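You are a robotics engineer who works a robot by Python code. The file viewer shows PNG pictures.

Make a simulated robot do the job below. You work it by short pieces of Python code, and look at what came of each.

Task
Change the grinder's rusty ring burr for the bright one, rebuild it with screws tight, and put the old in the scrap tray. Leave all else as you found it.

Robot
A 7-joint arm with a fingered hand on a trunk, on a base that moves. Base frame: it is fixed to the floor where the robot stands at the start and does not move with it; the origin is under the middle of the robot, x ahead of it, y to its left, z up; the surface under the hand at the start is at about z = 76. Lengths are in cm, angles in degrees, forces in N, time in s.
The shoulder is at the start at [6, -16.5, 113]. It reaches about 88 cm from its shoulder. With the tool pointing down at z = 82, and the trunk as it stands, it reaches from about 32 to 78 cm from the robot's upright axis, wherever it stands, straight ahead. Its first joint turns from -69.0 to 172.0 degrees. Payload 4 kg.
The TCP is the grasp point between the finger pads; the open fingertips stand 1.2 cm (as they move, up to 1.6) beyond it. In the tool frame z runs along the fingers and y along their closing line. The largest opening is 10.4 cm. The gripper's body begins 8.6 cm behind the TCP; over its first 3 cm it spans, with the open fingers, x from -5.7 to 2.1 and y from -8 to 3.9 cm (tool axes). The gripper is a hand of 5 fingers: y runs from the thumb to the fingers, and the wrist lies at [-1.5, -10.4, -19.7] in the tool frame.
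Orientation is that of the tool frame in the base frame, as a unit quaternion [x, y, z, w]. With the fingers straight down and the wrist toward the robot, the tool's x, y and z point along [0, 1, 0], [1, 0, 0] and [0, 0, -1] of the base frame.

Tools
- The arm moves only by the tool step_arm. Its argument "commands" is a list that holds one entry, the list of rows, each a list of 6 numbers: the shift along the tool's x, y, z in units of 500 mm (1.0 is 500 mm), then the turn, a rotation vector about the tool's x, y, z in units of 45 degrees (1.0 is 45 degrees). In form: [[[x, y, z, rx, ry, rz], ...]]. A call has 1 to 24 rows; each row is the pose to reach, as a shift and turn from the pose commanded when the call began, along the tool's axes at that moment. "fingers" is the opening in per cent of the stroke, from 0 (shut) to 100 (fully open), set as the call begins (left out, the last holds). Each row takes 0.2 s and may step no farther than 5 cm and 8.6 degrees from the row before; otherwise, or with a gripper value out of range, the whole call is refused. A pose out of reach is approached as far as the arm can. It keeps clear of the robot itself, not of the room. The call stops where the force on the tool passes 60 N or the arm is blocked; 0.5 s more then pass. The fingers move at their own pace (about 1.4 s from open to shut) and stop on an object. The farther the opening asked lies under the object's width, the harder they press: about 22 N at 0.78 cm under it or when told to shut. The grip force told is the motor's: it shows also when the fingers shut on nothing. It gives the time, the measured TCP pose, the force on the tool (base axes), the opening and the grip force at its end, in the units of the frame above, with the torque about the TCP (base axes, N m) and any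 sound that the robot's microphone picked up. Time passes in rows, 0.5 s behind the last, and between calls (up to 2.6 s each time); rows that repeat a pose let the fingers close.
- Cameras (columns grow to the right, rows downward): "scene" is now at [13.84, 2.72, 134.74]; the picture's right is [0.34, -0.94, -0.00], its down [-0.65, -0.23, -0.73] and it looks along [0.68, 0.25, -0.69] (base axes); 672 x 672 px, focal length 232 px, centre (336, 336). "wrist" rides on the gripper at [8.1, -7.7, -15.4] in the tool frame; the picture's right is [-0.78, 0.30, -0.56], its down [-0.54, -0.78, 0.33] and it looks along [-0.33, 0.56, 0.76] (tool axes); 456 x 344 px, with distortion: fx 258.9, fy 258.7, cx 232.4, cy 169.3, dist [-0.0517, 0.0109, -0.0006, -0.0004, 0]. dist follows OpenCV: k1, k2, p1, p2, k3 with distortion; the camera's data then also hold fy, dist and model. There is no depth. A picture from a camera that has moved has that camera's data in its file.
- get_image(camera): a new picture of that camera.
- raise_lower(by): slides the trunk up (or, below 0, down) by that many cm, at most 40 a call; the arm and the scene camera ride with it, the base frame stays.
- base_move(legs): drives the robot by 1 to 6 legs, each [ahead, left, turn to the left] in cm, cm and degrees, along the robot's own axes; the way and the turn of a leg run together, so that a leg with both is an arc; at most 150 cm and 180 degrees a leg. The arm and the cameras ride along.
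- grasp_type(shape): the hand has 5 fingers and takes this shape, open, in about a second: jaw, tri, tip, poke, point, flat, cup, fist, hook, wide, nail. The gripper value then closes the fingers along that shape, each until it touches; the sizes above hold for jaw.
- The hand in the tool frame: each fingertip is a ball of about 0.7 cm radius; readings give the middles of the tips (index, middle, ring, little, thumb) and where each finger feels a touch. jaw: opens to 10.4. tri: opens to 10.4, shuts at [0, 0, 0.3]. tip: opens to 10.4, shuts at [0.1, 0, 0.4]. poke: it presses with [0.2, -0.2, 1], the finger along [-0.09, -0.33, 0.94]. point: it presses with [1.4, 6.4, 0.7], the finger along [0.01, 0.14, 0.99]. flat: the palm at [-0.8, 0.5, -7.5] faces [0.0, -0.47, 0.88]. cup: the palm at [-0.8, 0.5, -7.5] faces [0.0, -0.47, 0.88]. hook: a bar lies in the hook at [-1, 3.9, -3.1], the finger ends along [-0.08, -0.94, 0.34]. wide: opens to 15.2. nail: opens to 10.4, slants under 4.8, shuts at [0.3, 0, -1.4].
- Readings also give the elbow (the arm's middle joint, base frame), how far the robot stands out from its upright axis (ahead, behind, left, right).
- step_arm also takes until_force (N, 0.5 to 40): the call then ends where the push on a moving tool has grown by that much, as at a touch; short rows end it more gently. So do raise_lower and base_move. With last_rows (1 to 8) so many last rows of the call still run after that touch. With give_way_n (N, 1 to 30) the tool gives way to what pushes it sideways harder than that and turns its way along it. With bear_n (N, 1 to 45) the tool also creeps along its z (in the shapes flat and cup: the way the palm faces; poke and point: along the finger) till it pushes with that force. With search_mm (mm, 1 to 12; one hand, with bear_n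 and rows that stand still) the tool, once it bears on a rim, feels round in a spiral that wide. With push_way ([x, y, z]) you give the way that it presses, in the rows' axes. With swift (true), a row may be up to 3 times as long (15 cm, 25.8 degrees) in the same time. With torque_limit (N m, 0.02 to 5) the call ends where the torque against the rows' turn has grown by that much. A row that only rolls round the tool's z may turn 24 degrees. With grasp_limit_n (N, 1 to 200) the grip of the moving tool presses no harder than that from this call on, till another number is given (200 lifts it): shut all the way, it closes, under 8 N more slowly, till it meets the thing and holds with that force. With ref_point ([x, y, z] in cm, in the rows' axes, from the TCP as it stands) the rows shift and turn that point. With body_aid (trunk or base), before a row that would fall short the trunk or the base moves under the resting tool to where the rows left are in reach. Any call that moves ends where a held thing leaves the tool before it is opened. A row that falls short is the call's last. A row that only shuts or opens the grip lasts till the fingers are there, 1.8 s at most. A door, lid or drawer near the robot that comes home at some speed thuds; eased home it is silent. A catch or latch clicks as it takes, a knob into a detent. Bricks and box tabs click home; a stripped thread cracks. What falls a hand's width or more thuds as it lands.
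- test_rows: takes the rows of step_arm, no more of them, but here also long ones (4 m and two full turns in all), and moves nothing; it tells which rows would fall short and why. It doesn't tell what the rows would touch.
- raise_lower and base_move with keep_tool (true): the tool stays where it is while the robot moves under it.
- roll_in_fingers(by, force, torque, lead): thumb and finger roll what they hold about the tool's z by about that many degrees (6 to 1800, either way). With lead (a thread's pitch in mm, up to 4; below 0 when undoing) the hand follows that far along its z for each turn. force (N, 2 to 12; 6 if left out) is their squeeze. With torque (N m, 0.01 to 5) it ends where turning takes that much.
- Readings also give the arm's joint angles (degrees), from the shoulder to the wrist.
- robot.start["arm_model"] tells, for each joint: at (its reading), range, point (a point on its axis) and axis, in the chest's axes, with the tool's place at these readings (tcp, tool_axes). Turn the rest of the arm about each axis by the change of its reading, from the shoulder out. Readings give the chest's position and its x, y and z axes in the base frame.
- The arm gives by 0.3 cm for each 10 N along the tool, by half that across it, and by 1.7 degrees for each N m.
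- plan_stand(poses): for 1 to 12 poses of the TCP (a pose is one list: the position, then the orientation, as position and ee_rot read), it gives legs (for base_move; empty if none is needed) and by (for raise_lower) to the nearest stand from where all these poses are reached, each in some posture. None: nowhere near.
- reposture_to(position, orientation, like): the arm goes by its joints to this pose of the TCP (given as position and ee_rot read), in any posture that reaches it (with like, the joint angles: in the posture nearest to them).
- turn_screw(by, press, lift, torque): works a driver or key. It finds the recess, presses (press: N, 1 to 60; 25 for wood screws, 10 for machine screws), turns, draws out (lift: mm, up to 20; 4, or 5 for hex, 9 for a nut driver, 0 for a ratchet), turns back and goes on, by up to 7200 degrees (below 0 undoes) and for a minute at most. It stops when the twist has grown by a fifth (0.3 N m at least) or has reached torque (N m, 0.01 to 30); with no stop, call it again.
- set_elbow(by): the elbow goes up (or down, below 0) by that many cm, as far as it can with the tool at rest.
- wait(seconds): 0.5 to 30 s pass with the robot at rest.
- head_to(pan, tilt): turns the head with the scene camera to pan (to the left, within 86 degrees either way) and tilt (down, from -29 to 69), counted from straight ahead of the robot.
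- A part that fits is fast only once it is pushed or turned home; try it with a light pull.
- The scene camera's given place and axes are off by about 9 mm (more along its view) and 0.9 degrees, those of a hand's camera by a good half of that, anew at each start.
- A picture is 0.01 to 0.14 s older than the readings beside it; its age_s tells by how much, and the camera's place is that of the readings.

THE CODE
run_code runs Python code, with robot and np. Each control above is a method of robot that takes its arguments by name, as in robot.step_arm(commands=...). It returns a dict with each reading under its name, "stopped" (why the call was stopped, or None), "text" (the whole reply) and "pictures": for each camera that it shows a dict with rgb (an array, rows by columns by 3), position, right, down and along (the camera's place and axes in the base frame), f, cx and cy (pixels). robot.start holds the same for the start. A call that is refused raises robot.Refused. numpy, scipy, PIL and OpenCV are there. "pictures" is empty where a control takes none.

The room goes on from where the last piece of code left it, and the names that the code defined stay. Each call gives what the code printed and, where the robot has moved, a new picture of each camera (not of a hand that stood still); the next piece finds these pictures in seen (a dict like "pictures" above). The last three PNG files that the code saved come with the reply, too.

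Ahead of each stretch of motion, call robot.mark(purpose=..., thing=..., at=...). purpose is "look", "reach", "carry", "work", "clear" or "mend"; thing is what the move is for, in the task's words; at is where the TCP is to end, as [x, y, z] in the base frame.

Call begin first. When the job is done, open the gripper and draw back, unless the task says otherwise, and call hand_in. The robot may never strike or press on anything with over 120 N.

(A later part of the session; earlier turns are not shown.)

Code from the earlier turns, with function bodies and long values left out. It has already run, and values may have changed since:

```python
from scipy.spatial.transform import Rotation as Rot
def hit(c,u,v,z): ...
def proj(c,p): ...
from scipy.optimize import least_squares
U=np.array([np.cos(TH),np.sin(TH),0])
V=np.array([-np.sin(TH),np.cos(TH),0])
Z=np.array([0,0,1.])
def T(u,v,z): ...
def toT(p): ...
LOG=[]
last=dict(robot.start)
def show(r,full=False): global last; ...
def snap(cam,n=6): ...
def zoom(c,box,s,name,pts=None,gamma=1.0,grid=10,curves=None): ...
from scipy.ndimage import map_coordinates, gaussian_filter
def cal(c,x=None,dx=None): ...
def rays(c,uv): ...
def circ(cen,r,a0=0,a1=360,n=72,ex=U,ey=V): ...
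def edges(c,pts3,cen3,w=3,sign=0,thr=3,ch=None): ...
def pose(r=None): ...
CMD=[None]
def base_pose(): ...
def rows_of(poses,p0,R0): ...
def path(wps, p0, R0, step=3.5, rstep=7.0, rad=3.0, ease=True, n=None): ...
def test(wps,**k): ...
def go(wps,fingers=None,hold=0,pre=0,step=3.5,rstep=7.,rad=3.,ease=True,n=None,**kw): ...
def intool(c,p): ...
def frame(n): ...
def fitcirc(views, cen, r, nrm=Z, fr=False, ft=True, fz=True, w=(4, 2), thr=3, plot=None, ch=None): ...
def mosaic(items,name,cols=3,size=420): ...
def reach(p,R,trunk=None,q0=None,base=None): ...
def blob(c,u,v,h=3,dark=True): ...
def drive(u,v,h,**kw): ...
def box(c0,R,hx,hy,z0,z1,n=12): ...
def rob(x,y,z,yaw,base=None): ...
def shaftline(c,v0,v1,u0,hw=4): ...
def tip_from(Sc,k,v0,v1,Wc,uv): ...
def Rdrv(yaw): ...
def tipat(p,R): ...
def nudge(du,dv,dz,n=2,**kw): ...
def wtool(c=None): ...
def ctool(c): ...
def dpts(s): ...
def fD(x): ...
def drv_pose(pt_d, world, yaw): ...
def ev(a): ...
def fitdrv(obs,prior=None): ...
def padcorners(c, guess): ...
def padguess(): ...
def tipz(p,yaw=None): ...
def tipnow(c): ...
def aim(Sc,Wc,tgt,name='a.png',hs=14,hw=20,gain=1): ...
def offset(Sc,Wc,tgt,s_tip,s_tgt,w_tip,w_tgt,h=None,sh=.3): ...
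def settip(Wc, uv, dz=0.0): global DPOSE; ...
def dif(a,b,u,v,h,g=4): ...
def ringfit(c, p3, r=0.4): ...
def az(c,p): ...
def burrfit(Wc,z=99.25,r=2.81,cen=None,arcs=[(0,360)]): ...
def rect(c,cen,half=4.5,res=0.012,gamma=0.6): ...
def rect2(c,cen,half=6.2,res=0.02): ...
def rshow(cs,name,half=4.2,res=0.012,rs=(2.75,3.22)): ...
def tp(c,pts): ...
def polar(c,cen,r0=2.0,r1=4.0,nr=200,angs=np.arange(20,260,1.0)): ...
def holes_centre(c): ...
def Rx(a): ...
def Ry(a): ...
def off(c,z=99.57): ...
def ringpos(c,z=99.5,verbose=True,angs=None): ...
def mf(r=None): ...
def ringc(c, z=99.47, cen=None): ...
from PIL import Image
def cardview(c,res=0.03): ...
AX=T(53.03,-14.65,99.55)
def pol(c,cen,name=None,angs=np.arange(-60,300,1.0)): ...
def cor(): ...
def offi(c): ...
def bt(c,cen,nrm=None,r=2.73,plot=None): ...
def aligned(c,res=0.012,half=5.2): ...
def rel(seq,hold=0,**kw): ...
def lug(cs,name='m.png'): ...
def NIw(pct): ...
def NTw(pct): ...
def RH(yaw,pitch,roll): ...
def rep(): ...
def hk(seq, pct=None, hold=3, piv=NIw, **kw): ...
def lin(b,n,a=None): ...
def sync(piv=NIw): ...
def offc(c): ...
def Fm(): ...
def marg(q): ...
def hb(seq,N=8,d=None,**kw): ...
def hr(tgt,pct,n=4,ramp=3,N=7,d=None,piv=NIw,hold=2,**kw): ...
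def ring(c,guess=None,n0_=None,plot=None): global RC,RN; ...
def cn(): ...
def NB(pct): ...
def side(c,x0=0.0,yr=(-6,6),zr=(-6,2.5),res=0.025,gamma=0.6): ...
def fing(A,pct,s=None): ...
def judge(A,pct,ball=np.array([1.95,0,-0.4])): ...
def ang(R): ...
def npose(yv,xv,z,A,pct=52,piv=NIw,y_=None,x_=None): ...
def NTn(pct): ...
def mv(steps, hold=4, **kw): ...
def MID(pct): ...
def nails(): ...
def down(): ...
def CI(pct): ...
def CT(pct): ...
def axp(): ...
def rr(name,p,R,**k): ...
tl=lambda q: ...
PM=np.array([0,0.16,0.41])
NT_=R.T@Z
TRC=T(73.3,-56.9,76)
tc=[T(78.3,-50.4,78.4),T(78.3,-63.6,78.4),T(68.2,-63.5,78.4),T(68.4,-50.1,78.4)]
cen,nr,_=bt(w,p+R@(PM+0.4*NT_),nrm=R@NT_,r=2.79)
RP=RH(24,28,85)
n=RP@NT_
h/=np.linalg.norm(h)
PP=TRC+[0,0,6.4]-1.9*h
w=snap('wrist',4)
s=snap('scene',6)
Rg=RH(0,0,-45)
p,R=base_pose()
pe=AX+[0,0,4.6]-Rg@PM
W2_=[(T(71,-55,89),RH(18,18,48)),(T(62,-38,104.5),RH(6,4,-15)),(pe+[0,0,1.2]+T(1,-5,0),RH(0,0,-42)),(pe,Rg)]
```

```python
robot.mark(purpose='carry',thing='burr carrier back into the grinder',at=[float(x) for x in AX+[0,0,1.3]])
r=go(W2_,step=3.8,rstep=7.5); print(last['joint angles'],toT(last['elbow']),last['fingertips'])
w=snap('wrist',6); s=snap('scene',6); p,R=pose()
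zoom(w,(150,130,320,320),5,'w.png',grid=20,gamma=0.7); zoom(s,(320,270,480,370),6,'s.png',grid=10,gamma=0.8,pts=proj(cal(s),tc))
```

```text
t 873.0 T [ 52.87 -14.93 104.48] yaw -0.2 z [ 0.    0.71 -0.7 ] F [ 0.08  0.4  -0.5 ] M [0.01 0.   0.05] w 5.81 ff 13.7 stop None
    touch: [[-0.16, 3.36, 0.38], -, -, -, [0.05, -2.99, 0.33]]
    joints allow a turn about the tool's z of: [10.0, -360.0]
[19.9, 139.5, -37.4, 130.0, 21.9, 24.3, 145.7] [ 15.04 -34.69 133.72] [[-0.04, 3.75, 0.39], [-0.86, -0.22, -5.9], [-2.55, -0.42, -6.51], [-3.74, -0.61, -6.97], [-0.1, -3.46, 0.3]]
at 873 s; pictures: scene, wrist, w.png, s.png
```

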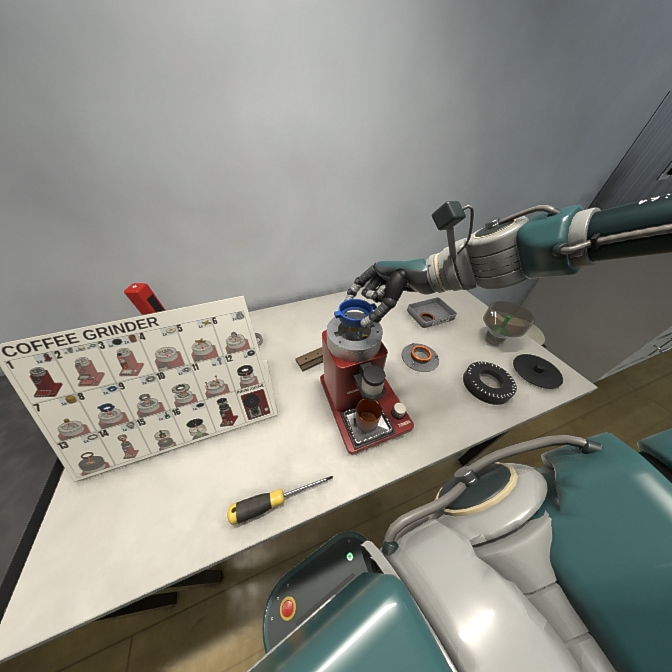

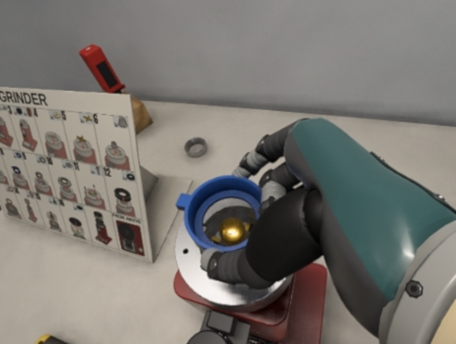

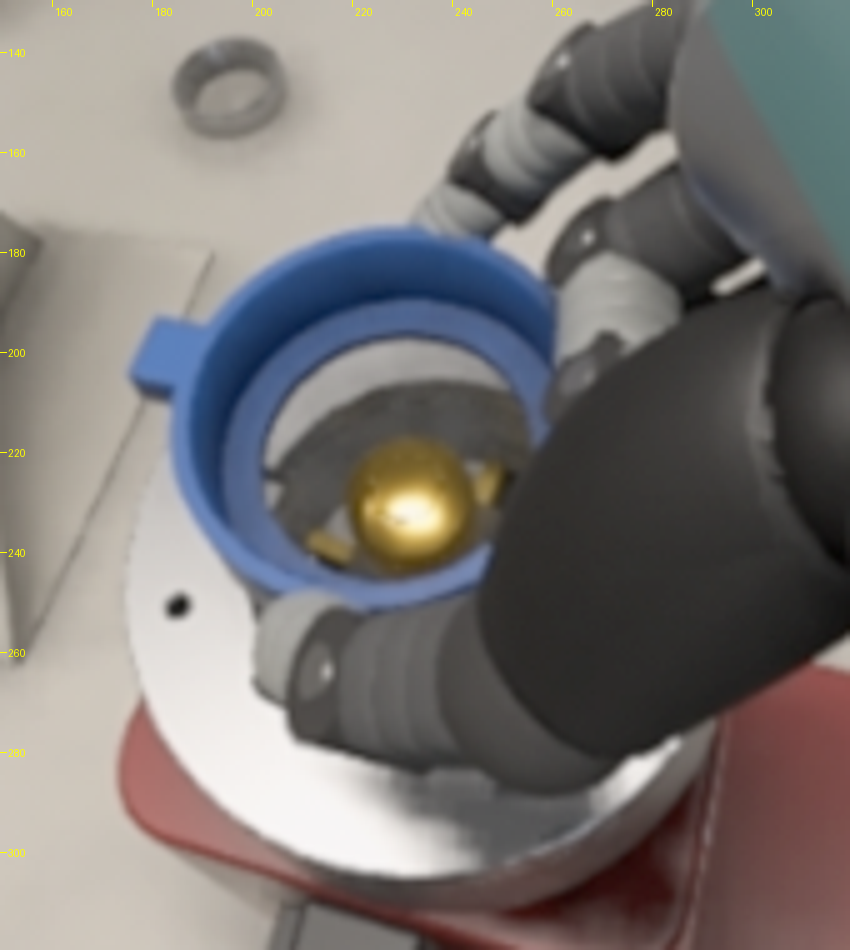

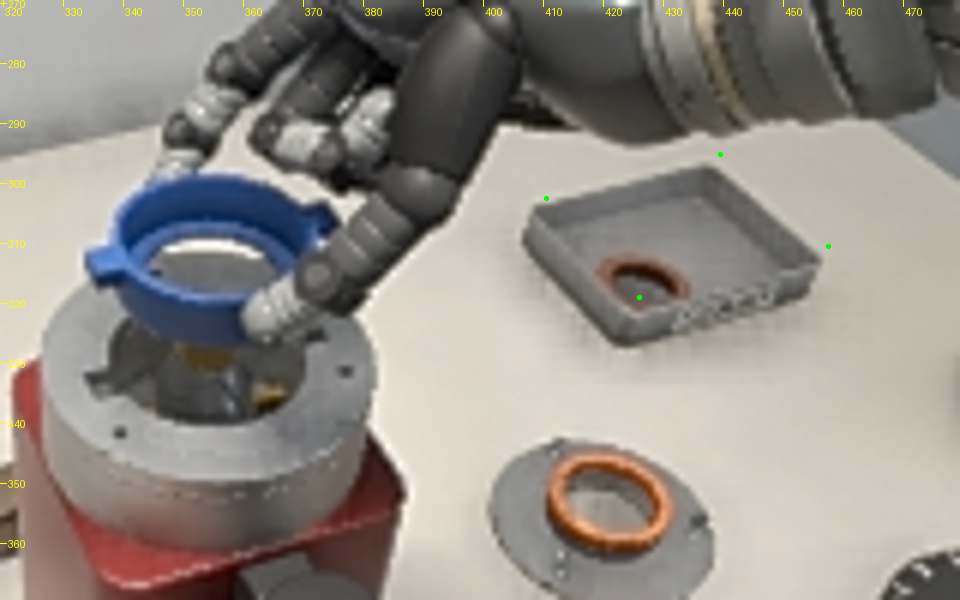

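```python
def mfit(c,cen,rings,nrm=Z,ft=False,fz=True,free=(),w=(3,1.5,1.2),plot=None,box=None,sc=8,verbose=True):
    # rings: [r, h, arcs, sign, channel]; free: list of (ring index, 0 for r / 1 for h)
    cc=cal(c); cen=np.array(cen,float); nrm=np.array(nrm,float); rings=[list(x) for x in rings]
    for ww in w:
        ex,ey=frame(nrm); obs=[]
        for r_,h_,arcs,sg,ch in rings:
            e=[edges(c,circ(cen+h_*nrm,r_,a0,a1,max(4,int((a1-a0)/3)),ex,ey),cen+h_*nrm,w=ww,sign=sg,thr=2,ch=ch) for a0,a1 in arcs]
            e=[a for a in e if len(a)]; obs.append(np.concatenate(e) if e else np.zeros((0,2)))
        def un(x):
            n=nrm+ex*x[3]+ey*x[4]; rg=[list(q) for q in rings]
            for k,(i,j) in enumerate(free): rg[i][j]+=x[5+k]
            return cen+x[:3],n/np.linalg.norm(n),rg
        def f(x):
            ce0,n,rg=un(x); out=[]
            for q_,uv in zip(rg,obs):
                if not len(uv): continue
                ce=ce0+q_[1]*n; d=rays(cc,uv);o=cc['position'];h=o+d*(((ce-o)@n)/(d@n))[:,None];dv=h-ce;dv/=np.linalg.norm(dv,axis=1)[:,None]
                q=ce+dv*q_[0];a=np.atleast_2d(proj(cc,q));b=np.atleast_2d(proj(cc,q+.01*np.cross(n,dv)))-a;b/=np.linalg.norm(b,axis=1)[:,None]
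                out.append((uv-a)[:,0]*b[:,1]-(uv-a)[:,1]*b[:,0])
            out.append([x[3]*(.1 if ft else 1e3),x[4]*(.1 if ft else 1e3),x[2]*(.01 if fz else 1e3),*(0.3*x[5:])])
            return np.concatenate(out)
        s_=least_squares(f,np.zeros(5+len(free)),loss='cauchy',f_scale=.3); cen,nrm,rings=un(s_.x)
    if verbose: print('centre',(cen@np.c_[U,V,Z]).round(3),'tilt',np.degrees(toT(nrm*100)[:2]/100).round(1),'rings',[(round(float(q[0]),2),round(float(q[1]),2)) for q in rings],'n',[len(o) for o in obs],'res %.2f'%np.median(abs(s_.fun)))
    if plot:
        ex,ey=frame(nrm); zoom(c,box,sc,plot,gamma=0.7,grid=10,curves=[proj(cc,circ(cen+q[1]*nrm,q[0],a0,a1,max(4,int((a1-a0)/5)),ex,ey)) for q in rings for a0,a1 in q[2]])
    return cen,nrm,rings
print(frame(Z)[0]@U,frame(Z)[1]@V)
BL=[-1,0,1]
CARR=[[3.2,0,[(-15,75),(105,120)],-1,BL],[2.84,0,[(-20,110)],1,None],[2.84,0,[(135,215)],1,BL],[2.84,-1.5,[(-25,110)],-1,None],[2.25,-1.5,[(-25,115)],1,BL]]
c0=p+R@(PM+0.45*NT_)
cc_,nn_,rg=mfit(w,c0,CARR,nrm=Z,ft=False,free=[(1,0),(2,0),(3,0),(3,1),(4,0)],plot='m.png',box=(165,165,275,265),sc=9)
HOUS=[[5.6,0,[(95,112),(170,215)],0,None],[3.3,0,[(-30,60)],1,None]]
hc,_,rg2=mfit(w,AX,HOUS,free=[],plot='w.png',box=(165,190,305,320),sc=7)
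print('hole A',toT(hit(cal(w),185.1,250.6,99.5)))
```

```text
1.0 1.0
centre [ 53.06 -14.9  104.77] tilt [ 0. -0.] rings [(3.2, 0.0), (2.91, 0.0), (2.87, 0.0), (2.8, -1.6), (2.06, -1.5)] n [33, 41, 20, 45, 43] res 0.09
centre [ 53.04 -14.91  99.6 ] tilt [-0.  0.] rings [(5.6, 0.0), (3.3, 0.0)] n [19, 26] res 0.10
hole A [ 50.78 -10.82  99.5 ]
at 873 s; pictures: m.png, w.png
```

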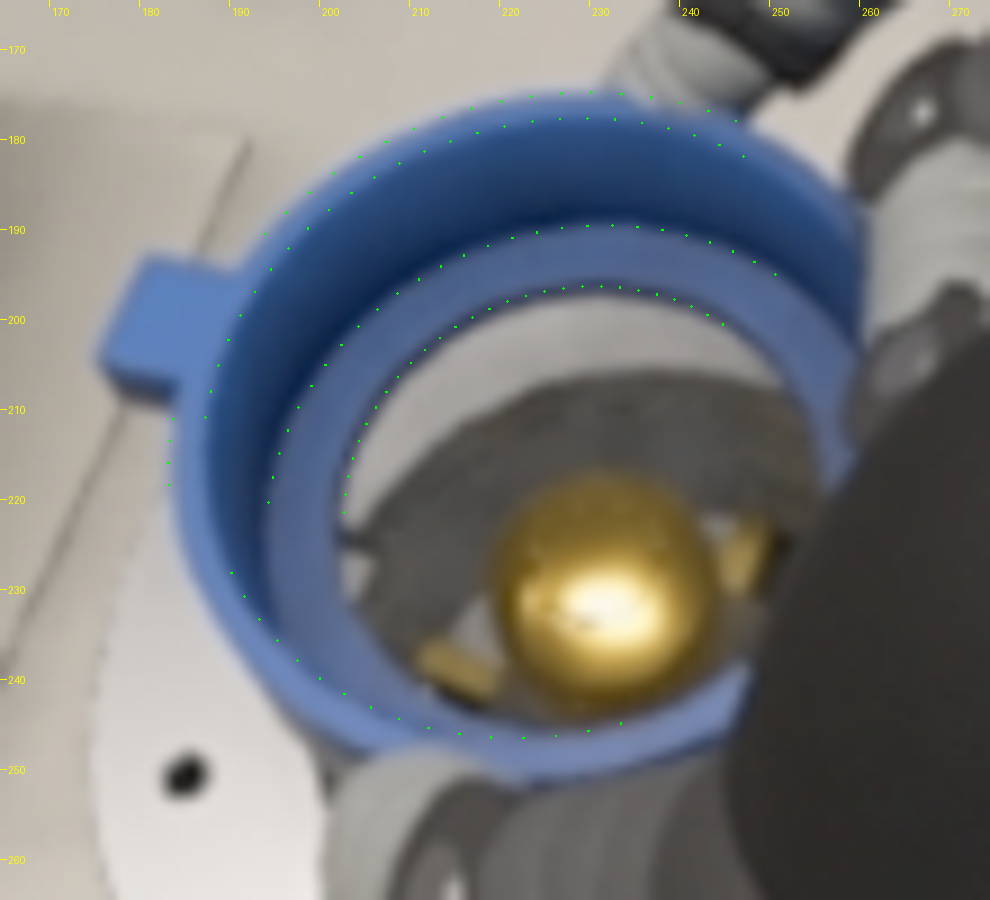

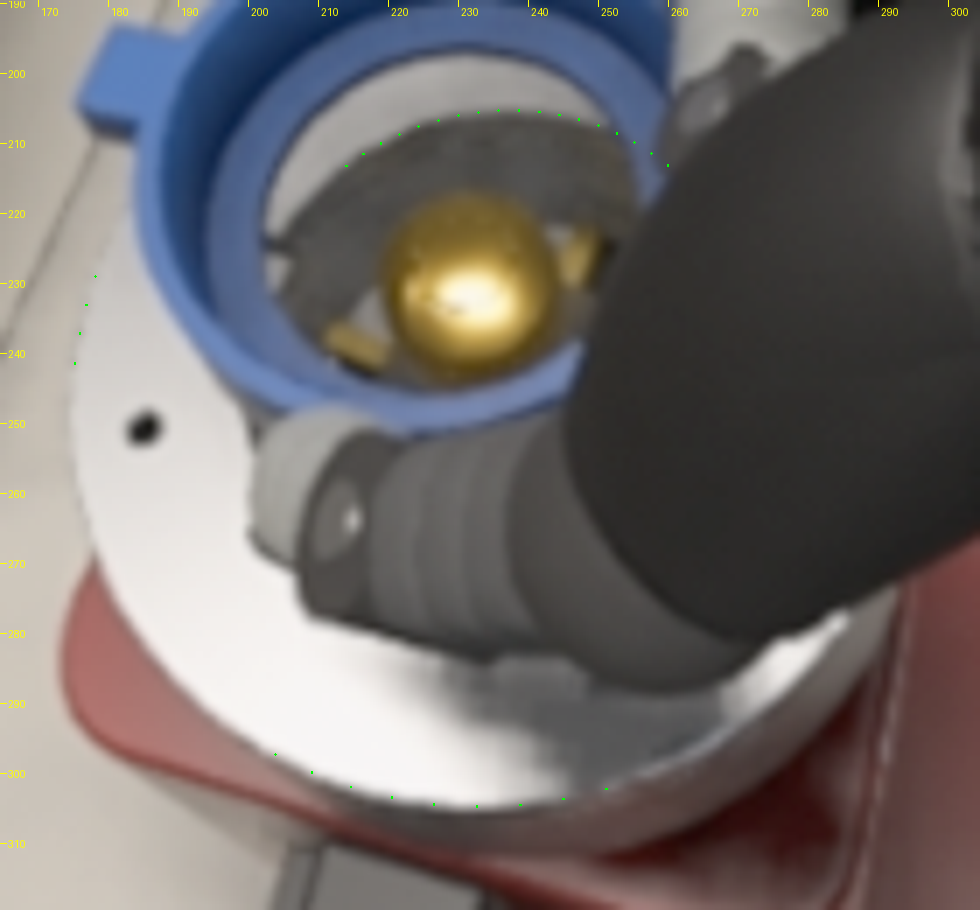

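```python
def lugang(c,cen,ang0=90,z=None,r0=3.45,r1=3.85,ch=BL):
    # side edges of a lug by its blue colour, at the height of cen
    cc=cal(c); g=c['rgb'].astype(float)@np.array(ch); out=[]
    for r_ in np.linspace(r0,r1,5):
        t=np.linspace(-1.1,1.1,111); P=cen+r_*ev(ang0)+t[:,None]*ev(ang0+90); uv=proj(cc,P); y=map_coordinates(g,[uv[:,1],uv[:,0]],order=3); d=np.gradient(y)
        out.append((r_,t[d.argmax()],t[d.argmin()]))
    return np.round(out,2)
print(lugang(w,cc_)); print(lugang(w,cc_,ch=[0,0,1]))
a=hit(cal(w),178.15,198.75,cc_[2])-cc_; print(toT(a),np.degrees(np.arctan2(a@V,a@U)))
A1=rect(w,cc_,half=4.6,res=0.012); A2=rect(s,AX,half=4.6,res=0.012)
old=[c for c in LOG if c['cam']=='wrist' and abs(c['rd']['clock']-837.1)<.2][-1]
A3=rect(old,T(53.05,-14.85,99.5),half=4.6,res=0.012)
for A in (A1,A2,A3): A[383,:]=(0,255,0); A[:,383]=(0,255,0)
Image.fromarray(np.concatenate([A1,A3],1)).save('m.png')
test([(base_pose()[0]-[0,0,3.8],Rg)])
```

```text
[[ 3.45 -0.7   0.48]
 [ 3.55 -0.68  0.5 ]
 [ 3.65 -0.68  0.5 ]
 [ 3.75 -0.68  0.5 ]
 [ 3.85 -0.66  0.5 ]]
[[3.45 0.78 0.48]
 [3.55 0.76 0.46]
 [3.65 0.74 0.48]
 [3.75 0.68 0.48]
 [3.85 0.6  0.44]]
[0.1 4.  0. ] 88.57672043654804
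4 every row is in reach
fingertips at the last pose, as now bent (base frame): [[57.5, 11.0, 100.3], [56.0, 4.7, 104.2], [56.5, 3.1, 103.5], [56.9, 2.0, 103.0], [50.9, 7.8, 100.4]]
at 873 s; pictures: scene, wrist, m.png
```

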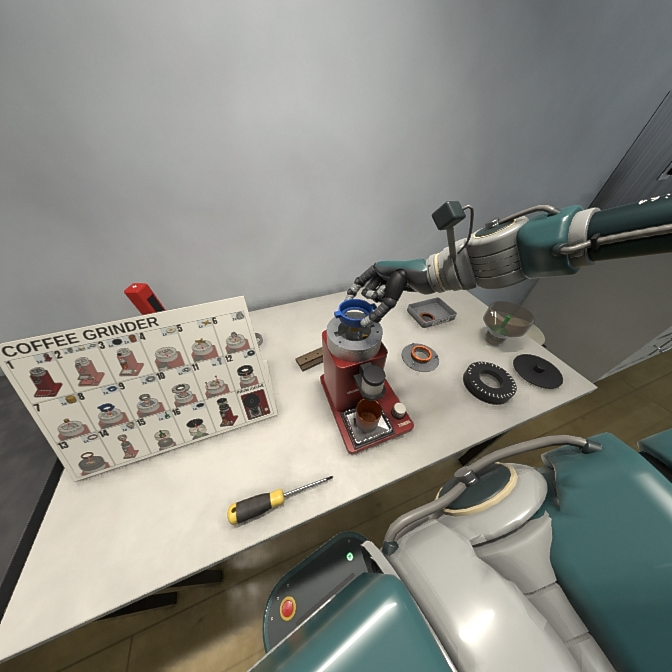

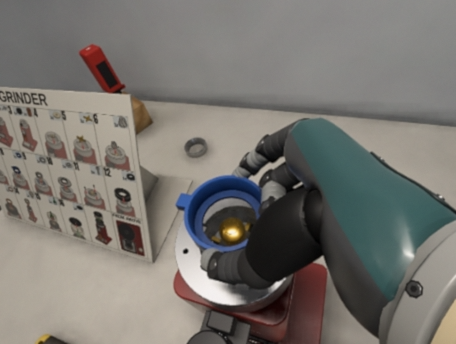

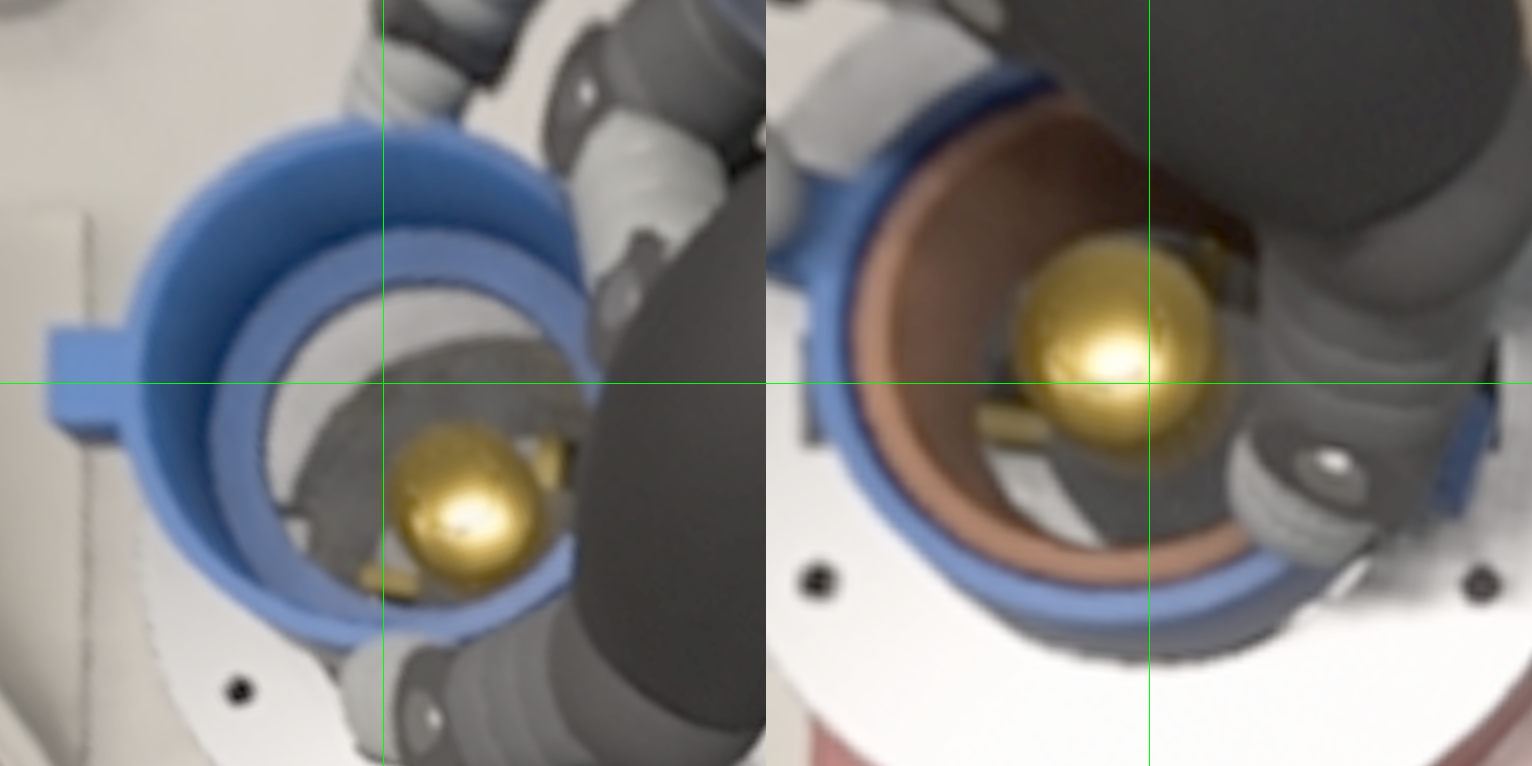

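```python
pm,Rm=pose(); CARIN=Rm.T@(cc_-pm); print(CARIN.round(2))
p0,R0=base_pose(); R1=Rot.from_euler('z',1.1,degrees=True).as_matrix()@R0
p1=p0+R0@CARIN-R1@CARIN+[0,0,-2.85]
r=go([(p1,R1)],n=6,hold=3); print(Fm())
w=snap('wrist',6); s=snap('scene',6); p,R=pose()
CARR2=[[3.2,0,[(-15,70),(105,120)],-1,BL],[2.91,0,[(-20,110)],1,None],[2.87,0,[(135,215)],1,BL],[2.8,-1.6,[(-25,110)],-1,None],[2.06,-1.5,[(-25,115)],1,BL]]
CARR2=[[q[0],q[1],*a[2:]] for q,a in zip(rg,CARR2)]
cc_,nn_,_=mfit(w,p+R@CARIN,CARR2,nrm=Z,ft=False,fz=False)
HOUS=[[5.6,0,[(60,150),(165,215)],0,None]]
hc,_,rg2=mfit(w,AX,HOUS,free=[],plot='w.png',box=(150,150,305,305),sc=6)
print('hole A',[toT(hit(cal(w),*proj(cal(w),T(50.76,-10.9,99.5)),99.5))]); print(lugang(w,cc_)[2])
zoom(s,(320,285,390,355),13,'s.png',grid=10,gamma=0.8)
```

```text
[ 0.23  0.18 -0.19]
t 875.1 T [ 52.9  -15.03 101.45] yaw 0.8 z [-0.01  0.71 -0.71] F [-1.29 -0.39 -0.4 ] M [ 0.04  0.03 -0.03] w 5.81 ff 13.3 stop None
    mean force: [0.09, 0.22, -0.28]
    touch: [[-0.08, 3.38, 0.45], -, -, -, [0.09, -2.92, 0.27]]
    joints allow a turn about the tool's z of: [20.0, -360.0]
[ 0.16 -0.18 -0.28]
centre [ 53.1  -14.56 101.75] tilt [-0.  0.] rings [(3.2, 0.0), (2.91, 0.0), (2.87, 0.0), (2.8, -1.6), (2.06, -1.5)] n [33, 42, 21, 45, 46] res 0.17
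centre [ 53.04 -14.86  99.69] tilt [0. 0.] rings [(5.6, 0.0)] n [38] res 0.11
hole A [array([ 50.76, -10.9 ,  99.5 ])]
[ 3.65 -0.64  0.54]
at 875 s; pictures: scene, wrist, w.png, s.png
```

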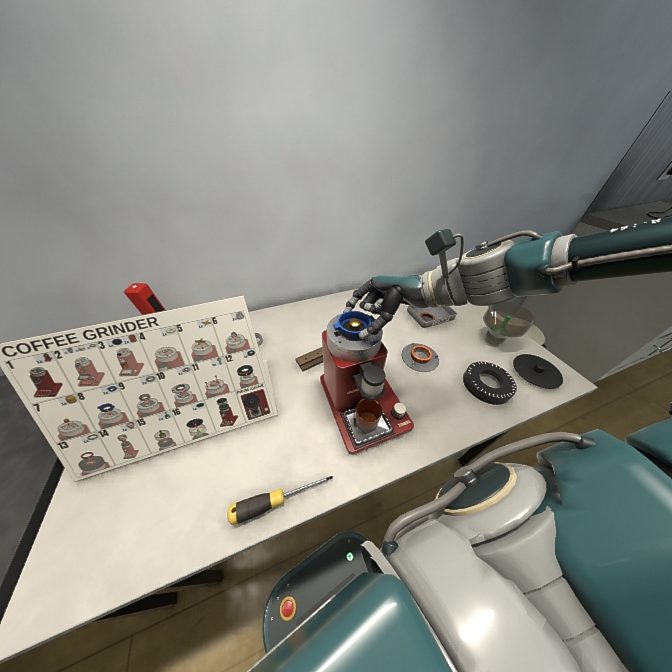

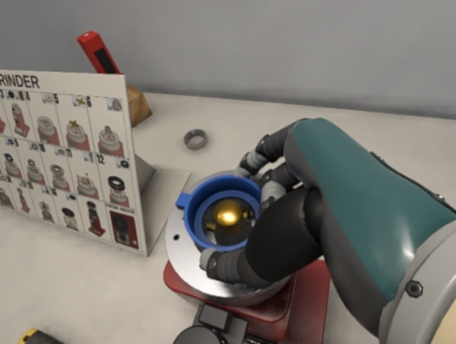

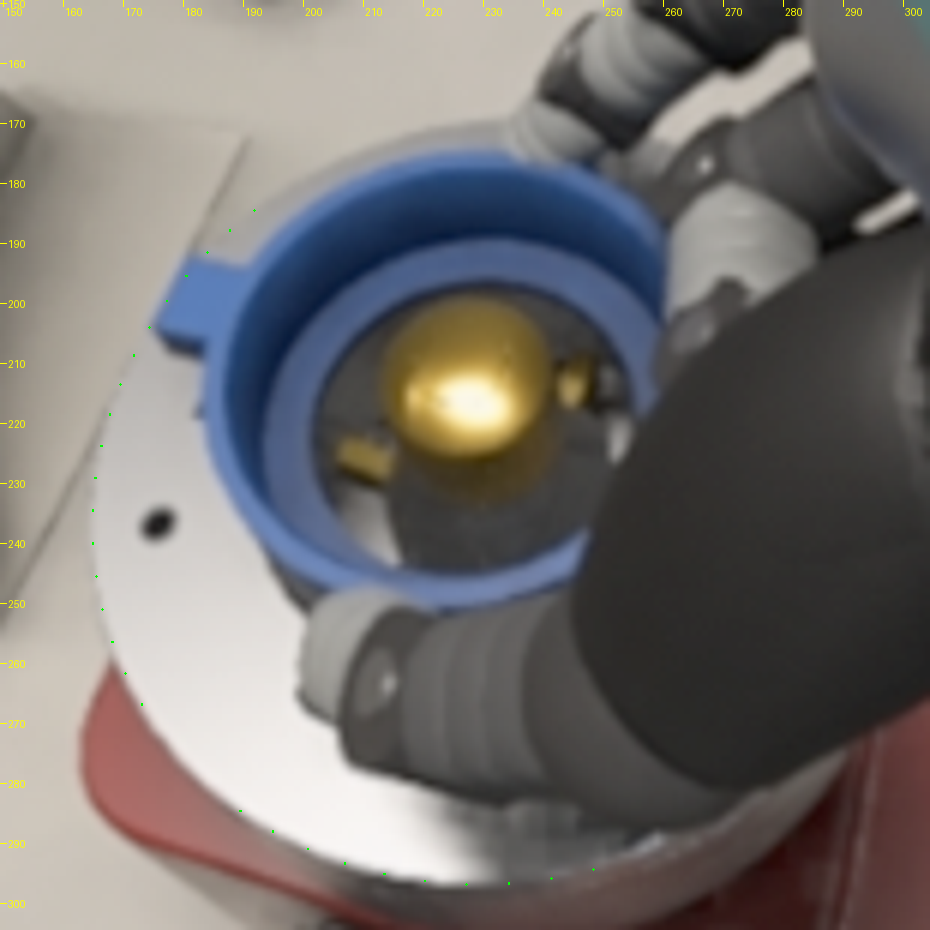

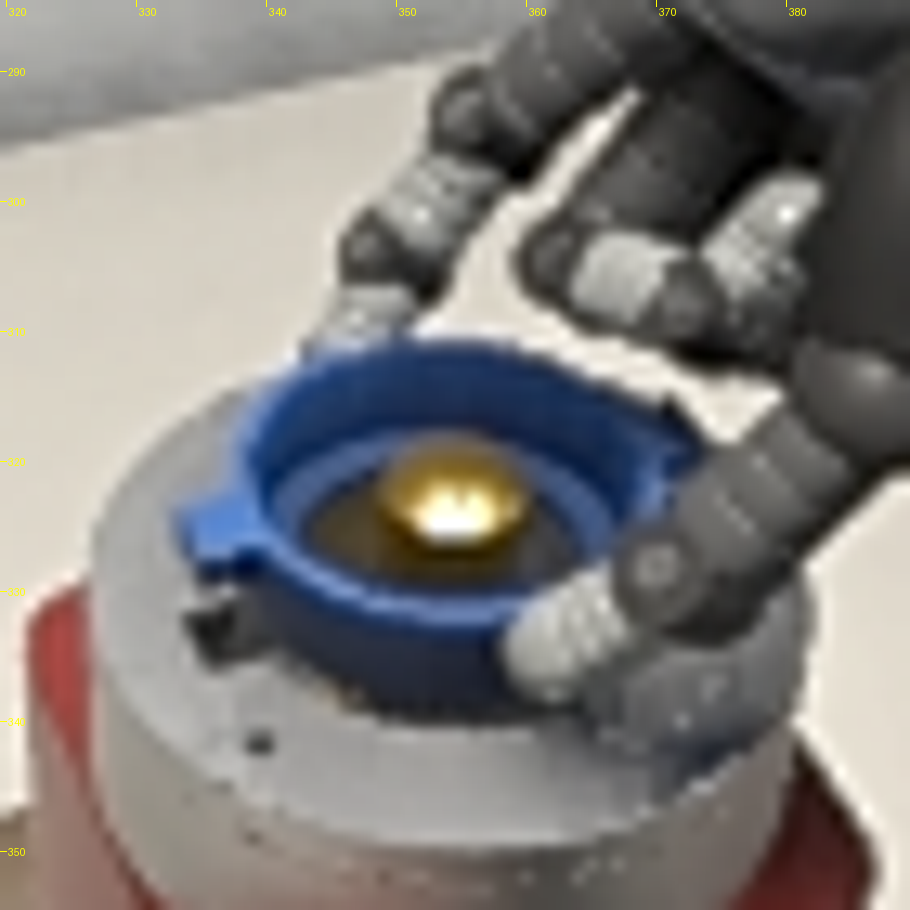

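```python
w0=[c for c in LOG if c['cam']=='wrist'][-2]
for c in (w0,w): print(toT(c['tcp']),ang(c['R']).round(2),(c['R'].T@(c['position']-c['tcp'])).round(2),(c['R'].T@c['along']).round(3))
for c in (w0,w):
    a,_,_=mfit(c,c['tcp']+c['R']@CARIN,CARR2,nrm=c['R']@NT_,ft=False,fz=False,plot='m.png',box=(165,165,275,265),sc=9); print((c['R'].T@(a-c['tcp'])).round(2))
    a,n_,_=mfit(c,c['tcp']+c['R']@CARIN,CARR2,nrm=c['R']@NT_,ft=True,fz=True); print((c['R'].T@(a-c['tcp'])).round(2),(c['R'].T@n_).round(3))
print(CARR2)
```

```text
[ 52.87 -14.93 104.48] [ -0.2    0.17 -45.18] [  8.03  -7.66 -15.53] [-0.34  0.56  0.76]
[ 52.9  -15.03 101.45] [  0.81  -0.21 -45.04] [  8.31  -7.74 -15.41] [-0.33  0.56  0.76]
centre [ 53.06 -14.9  104.77] tilt [0.2 0. ] rings [(3.2, 0.0), (2.91, 0.0), (2.87, 0.0), (2.8, -1.6), (2.06, -1.5)] n [31, 41, 20, 45, 43] res 0.10
[ 0.23  0.19 -0.19]
centre [ 53.05 -14.92 104.8 ] tilt [ 0.2 -0.2] rings [(3.2, 0.0), (2.91, 0.0), (2.87, 0.0), (2.8, -1.6), (2.06, -1.5)] n [31, 41, 20, 45, 43] res 0.10
[ 0.23  0.18 -0.21] [ 0.71  0.   -0.71]
centre [ 53.1  -14.56 101.75] tilt [-0.2  0.2] rings [(3.2, 0.0), (2.91, 0.0), (2.87, 0.0), (2.8, -1.6), (2.06, -1.5)] n [33, 42, 21, 45, 45] res 0.19
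[0.54 0.21 0.12]
centre [ 53.   -14.7  101.96] tilt [ 0.5 -0.7] rings [(3.2, 0.0), (2.91, 0.0), (2.87, 0.0), (2.8, -1.6), (2.06, -1.5)] n [30, 42, 20, 45, 45] res 0.11
[ 0.6   0.11 -0.13] [ 0.7   0.01 -0.71]
[[3.2, 0, [(-15, 70), (105, 120)], -1, [-1, 0, 1]], [np.float64(2.9107842927144354), 0, [(-20, 110)], 1, None], [np.float64(2.8701386068018158), 0, [(135, 215)], 1, [-1, 0, 1]], [np.float64(2.7973376936367464), np.float64(-1.597521036438316), [(-25, 110)], -1, None], [np.float64(2.0572685932381174), -1.5, [(-25, 115)], 1, [-1, 0, 1]]]
at 875 s; pictures: m.png
```

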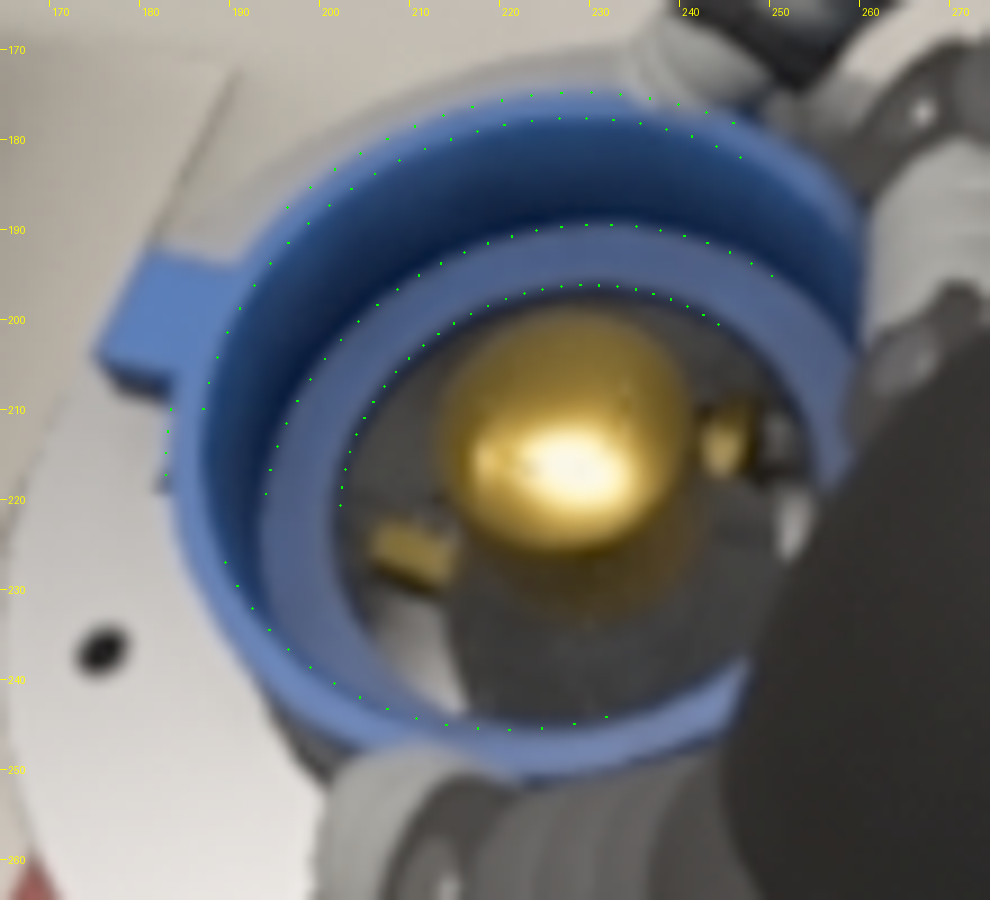

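```python
def hole(c,P,rad=5):
    cc=cal(c); uv=proj(cc,P); g=c['rgb'].astype(float).mean(2)
    for _ in range(3):
        x0,y0=int(round(uv[0])),int(round(uv[1])); yy,xx=np.mgrid[y0-rad:y0+rad+1,x0-rad:x0+rad+1]; a=g[yy,xx]; m=(np.percentile(a,80)*0.8-a).clip(0)*((xx-uv[0])**2+(yy-uv[1])**2<rad**2)
        uv=np.array([(xx*m).sum(),(yy*m).sum()])/m.sum()
    return uv
def nutfit(c,P,r=1.07,arcs=((150,400),)):
    cc=cal(c); d=P-cc['position']; d/=np.linalg.norm(d); ex=np.cross(d,cc['down']); ex/=np.linalg.norm(ex); ex=-ex if ex@cc['right']<0 else ex; ey=np.cross(d,ex)
    for ww in (4,2):
        uv=np.concatenate([edges(c,circ(P,r,a0,a1,50,ex,ey),P,w=ww,sign=-1,thr=2,ch=[1,0,-1]) for a0,a1 in arcs]); D=rays(cc,uv)
        f=lambda x:np.linalg.norm(np.cross(D,P+ex*x[0]+ey*x[1]-cc['position']),axis=1)-x[2]
        x=least_squares(f,[0,0,r],loss='cauchy',f_scale=.02).x; P=P+ex*x[0]+ey*x[1]; r=x[2]
    return proj(cc,P),r
for c,arcs in ((w0,[(97,140),(150,250)]),(w,[(5,70),(78,150),(160,225)])):
    a,n_,_=mfit(c,c['position']+c['R']@(w0['R'].T@(w0['tcp']-w0['position'])+CARIN),CARR2,nrm=Z,ft=False,fz=True,verbose=False)
    for rr_ in (5.55,5.6,5.65):
        hc,_,_=mfit(c,AX+[0,0,.1],[[rr_,0,arcs,0,None]],verbose=False)
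        hA=hit(cal(c),*hole(c,hc+T(-2.29,3.95,0)),hc[2])-hc
        nu,nr_=nutfit(c,hc+[0,0,1.08]); nq=hit(cal(c),*nu,hc[2]+1.08)-hc
        print(rr_,'housing',toT(hc),'carrier-housing',toT(a-hc),'hole',toT(hA),np.linalg.norm(hA).round(2),'nut',toT(nq),round(nr_,2))
```

```text
5.55 housing [ 53.05 -14.71  99.14] carrier-housing [ 0.01 -0.19  5.64] hole [-2.19  4.04  0.  ] 4.59 nut [-0.19 -0.03  1.08] 0.91
5.6 housing [ 53.06 -14.85  99.39] carrier-housing [ 0.   -0.05  5.38] hole [-2.27  4.07  0.  ] 4.66 nut [ 0.25 -0.11  1.08] 1.15
5.65 housing [ 53.13 -14.8   99.19] carrier-housing [-0.07 -0.1   5.58] hole [-2.29  4.1   0.  ] 4.7 nut [0.43 0.2  1.08] 0.99
5.55 housing [ 52.98 -14.87  99.77] carrier-housing [0.05 0.23 2.13] hole [-2.27  4.03  0.  ] 4.63 nut [0.21 0.2  1.08] 1.12
5.6 housing [ 53.05 -14.82  99.6 ] carrier-housing [-0.02  0.17  2.3 ] hole [-2.29  4.07  0.  ] 4.67 nut [0.4  0.18 1.08] 0.98
5.65 housing [ 53.12 -14.76  99.43] carrier-housing [-0.1   0.12  2.47] hole [-2.31  4.1   0.  ] 4.71 nut [ 0.07 -0.2   1.08] 1.18
at 875 s; pictures: none, as the robot has not moved
```

```python
def relfit(c,arcs=((5,70),(78,150),(160,225)),ft=False):
    a,n_,_=mfit(c,c['position']+c['R']@(w0['R'].T@(w0['tcp']-w0['position'])+CARIN),CARR2,nrm=Z,ft=ft,fz=True,verbose=False)
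    hc,_,_=mfit(c,AX+[0,0,.05],[[5.6,0,arcs,0,None]],verbose=False); print('housing',toT(hc),'carrier-housing',toT(a-hc),'tilt',np.degrees(toT(n_*100)[:2]/100).round(1),'lug',lugang(c,a)[2]); return a,hc
p0,R0=base_pose()
ps=[(p0-0.14*V-[0,0,dz],R0) for dz in (0.05,0.15,0.3,0.45,0.6,0.75,0.75,0.75)]
r=show(robot.step_arm(commands=[rows_of(ps,p0,R0)],until_force=3)); CMD[0]=None if r['stopped'] else ps[-1]; print(Fm())
w=snap('wrist',6); s=snap('scene',6); relfit(w,ft=True)
zoom(w,(150,150,305,305),6,'w.png',gamma=0.7); zoom(s,(320,285,390,355),13,'s.png',grid=10,gamma=0.8)
```

```text
t 876.9 T [ 52.88 -15.15 100.84] yaw 0.8 z [-0.01  0.71 -0.71] F [ 0.19 -0.31  0.1 ] M [ 0.04 -0.03  0.  ] w 5.81 ff 14.2 stop None
    mean force: [-0.29, 0.08, 0.09]
    touch: [[-0.13, 3.39, 0.4], -, -, -, [0.1, -2.99, 0.29]]
    joints allow a turn about the tool's z of: [20.0, -360.0]
[0.2  0.23 0.09]
housing [ 53.11 -14.85  99.53] carrier-housing [-0.03 -0.08  1.74] tilt [ 0.4 -0.5] lug [ 3.65 -0.64  0.54]
at 877 s; pictures: scene, wrist, w.png, s.png
```

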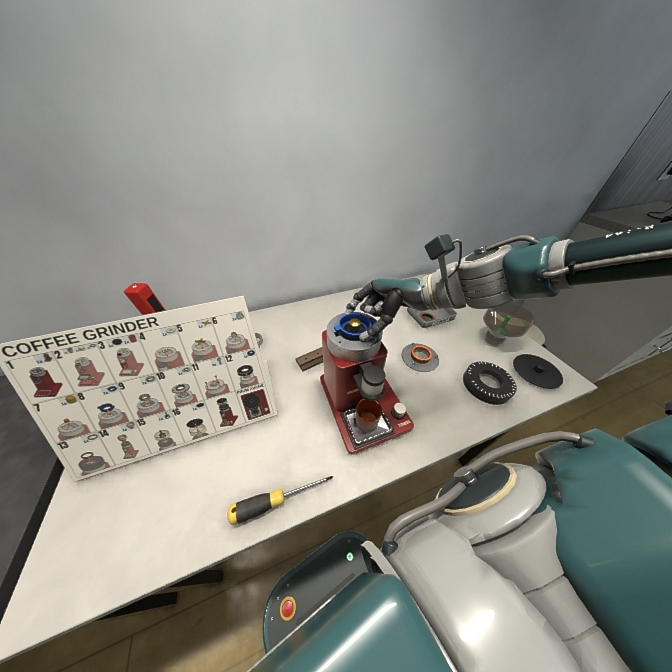

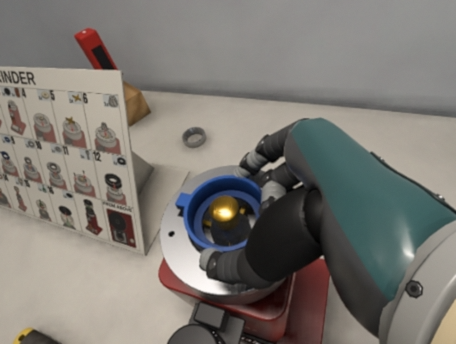

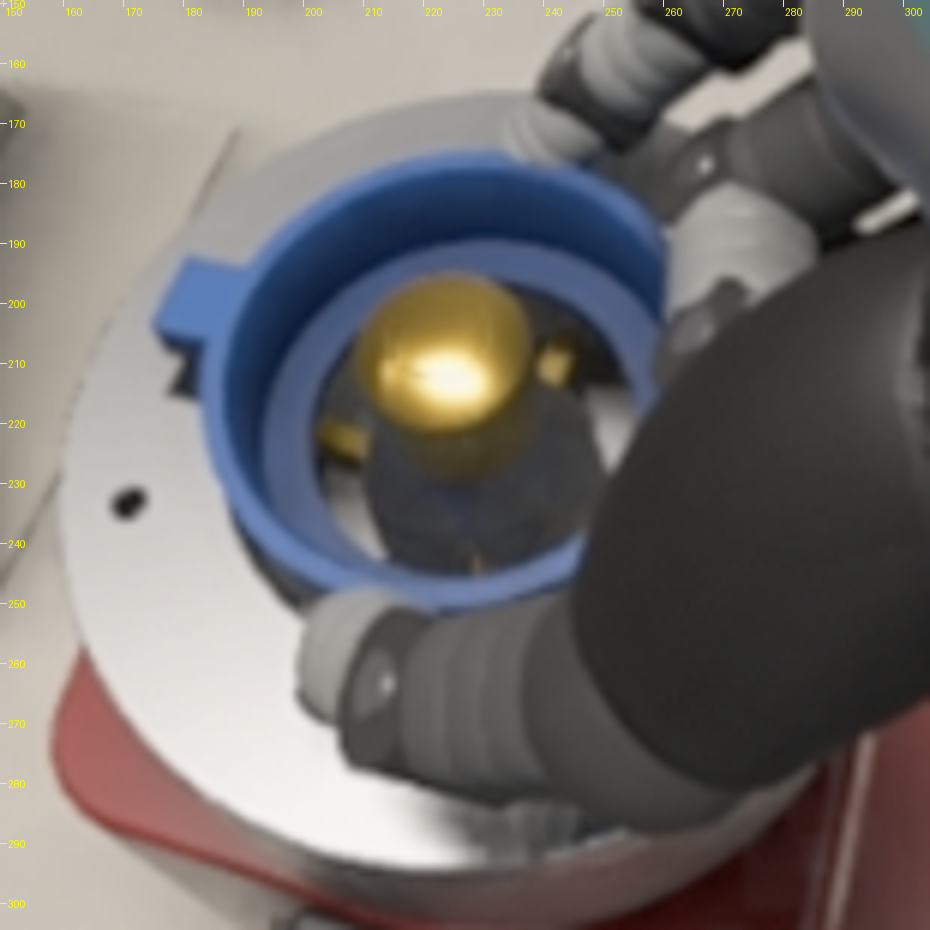

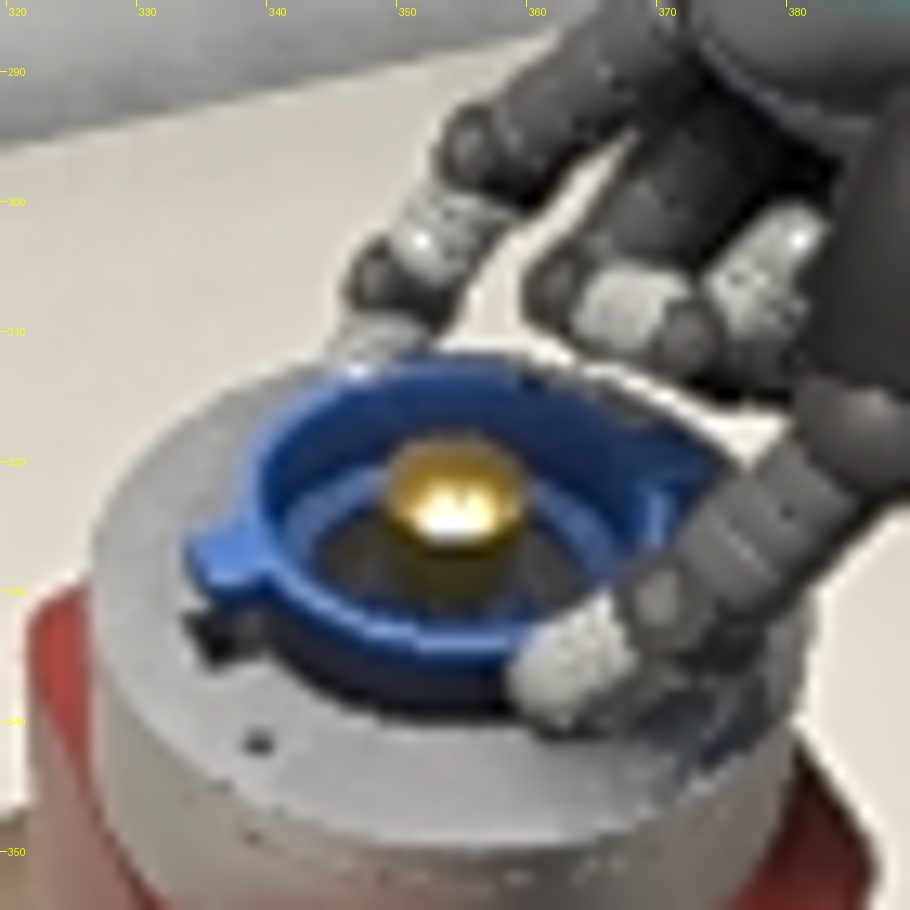

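```python
p0,R0=base_pose(); R1=Rot.from_euler('z',0.5,degrees=True).as_matrix()@R0; p1=p0+R0@CARIN-R1@CARIN+0.03*V
ps=[(p1-[0,0,dz],R1) for dz in (0.1,0.2,0.3,0.38,0.38,0.38)]
r=show(robot.step_arm(commands=[rows_of(ps,p0,R0)],until_force=3)); CMD[0]=None if r['stopped'] else ps[-1]; print(Fm())
w=snap('wrist',6); a,hc=relfit(w,ft=True)
if (a-hc)[2]<1.6 and abs(toT(a-hc)[:2]).max()<0.15:
    robot.mark(purpose='clear',thing='burr carrier',at=[float(x) for x in pose()[0]])
    r=go([],hold=3,fingers=72)
    w=snap('wrist',6); s=snap('scene',6)
zoom(w,(150,150,305,305),6,'w.png',gamma=0.7); zoom(s,(320,285,390,355),13,'s.png',grid=10,gamma=0.8)
```

```text
t 878.2 T [ 52.97 -15.08 100.77] yaw 1.5 z [-0.01  0.71 -0.71] F [-0.62 -0.15  0.8 ] M [-0.    0.04 -0.02] w 5.79 ff 14.0 stop stopped in row 4: the force on the tool changed by as much as was asked; the commanded pose now lies on the row's line, as far along as the tool got
    touch: [[-0.15, 3.39, 0.48], -, -, -, [0.05, -2.96, 0.29]]
    joints allow a turn about the tool's z of: [20.0, -360.0]
    stopped in row 4: the force on the tool changed by as much as was asked; the commanded pose now lies on the row's line, as far along as the tool got
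[-0.15  0.62  0.8 ]
housing [ 53.09 -14.79  99.36] carrier-housing [-0.03 -0.03  1.68] tilt [ 0.9 -0.5] lug [ 3.65 -0.64  0.56]
at 878 s; pictures: scene, wrist, w.png, s.png
```

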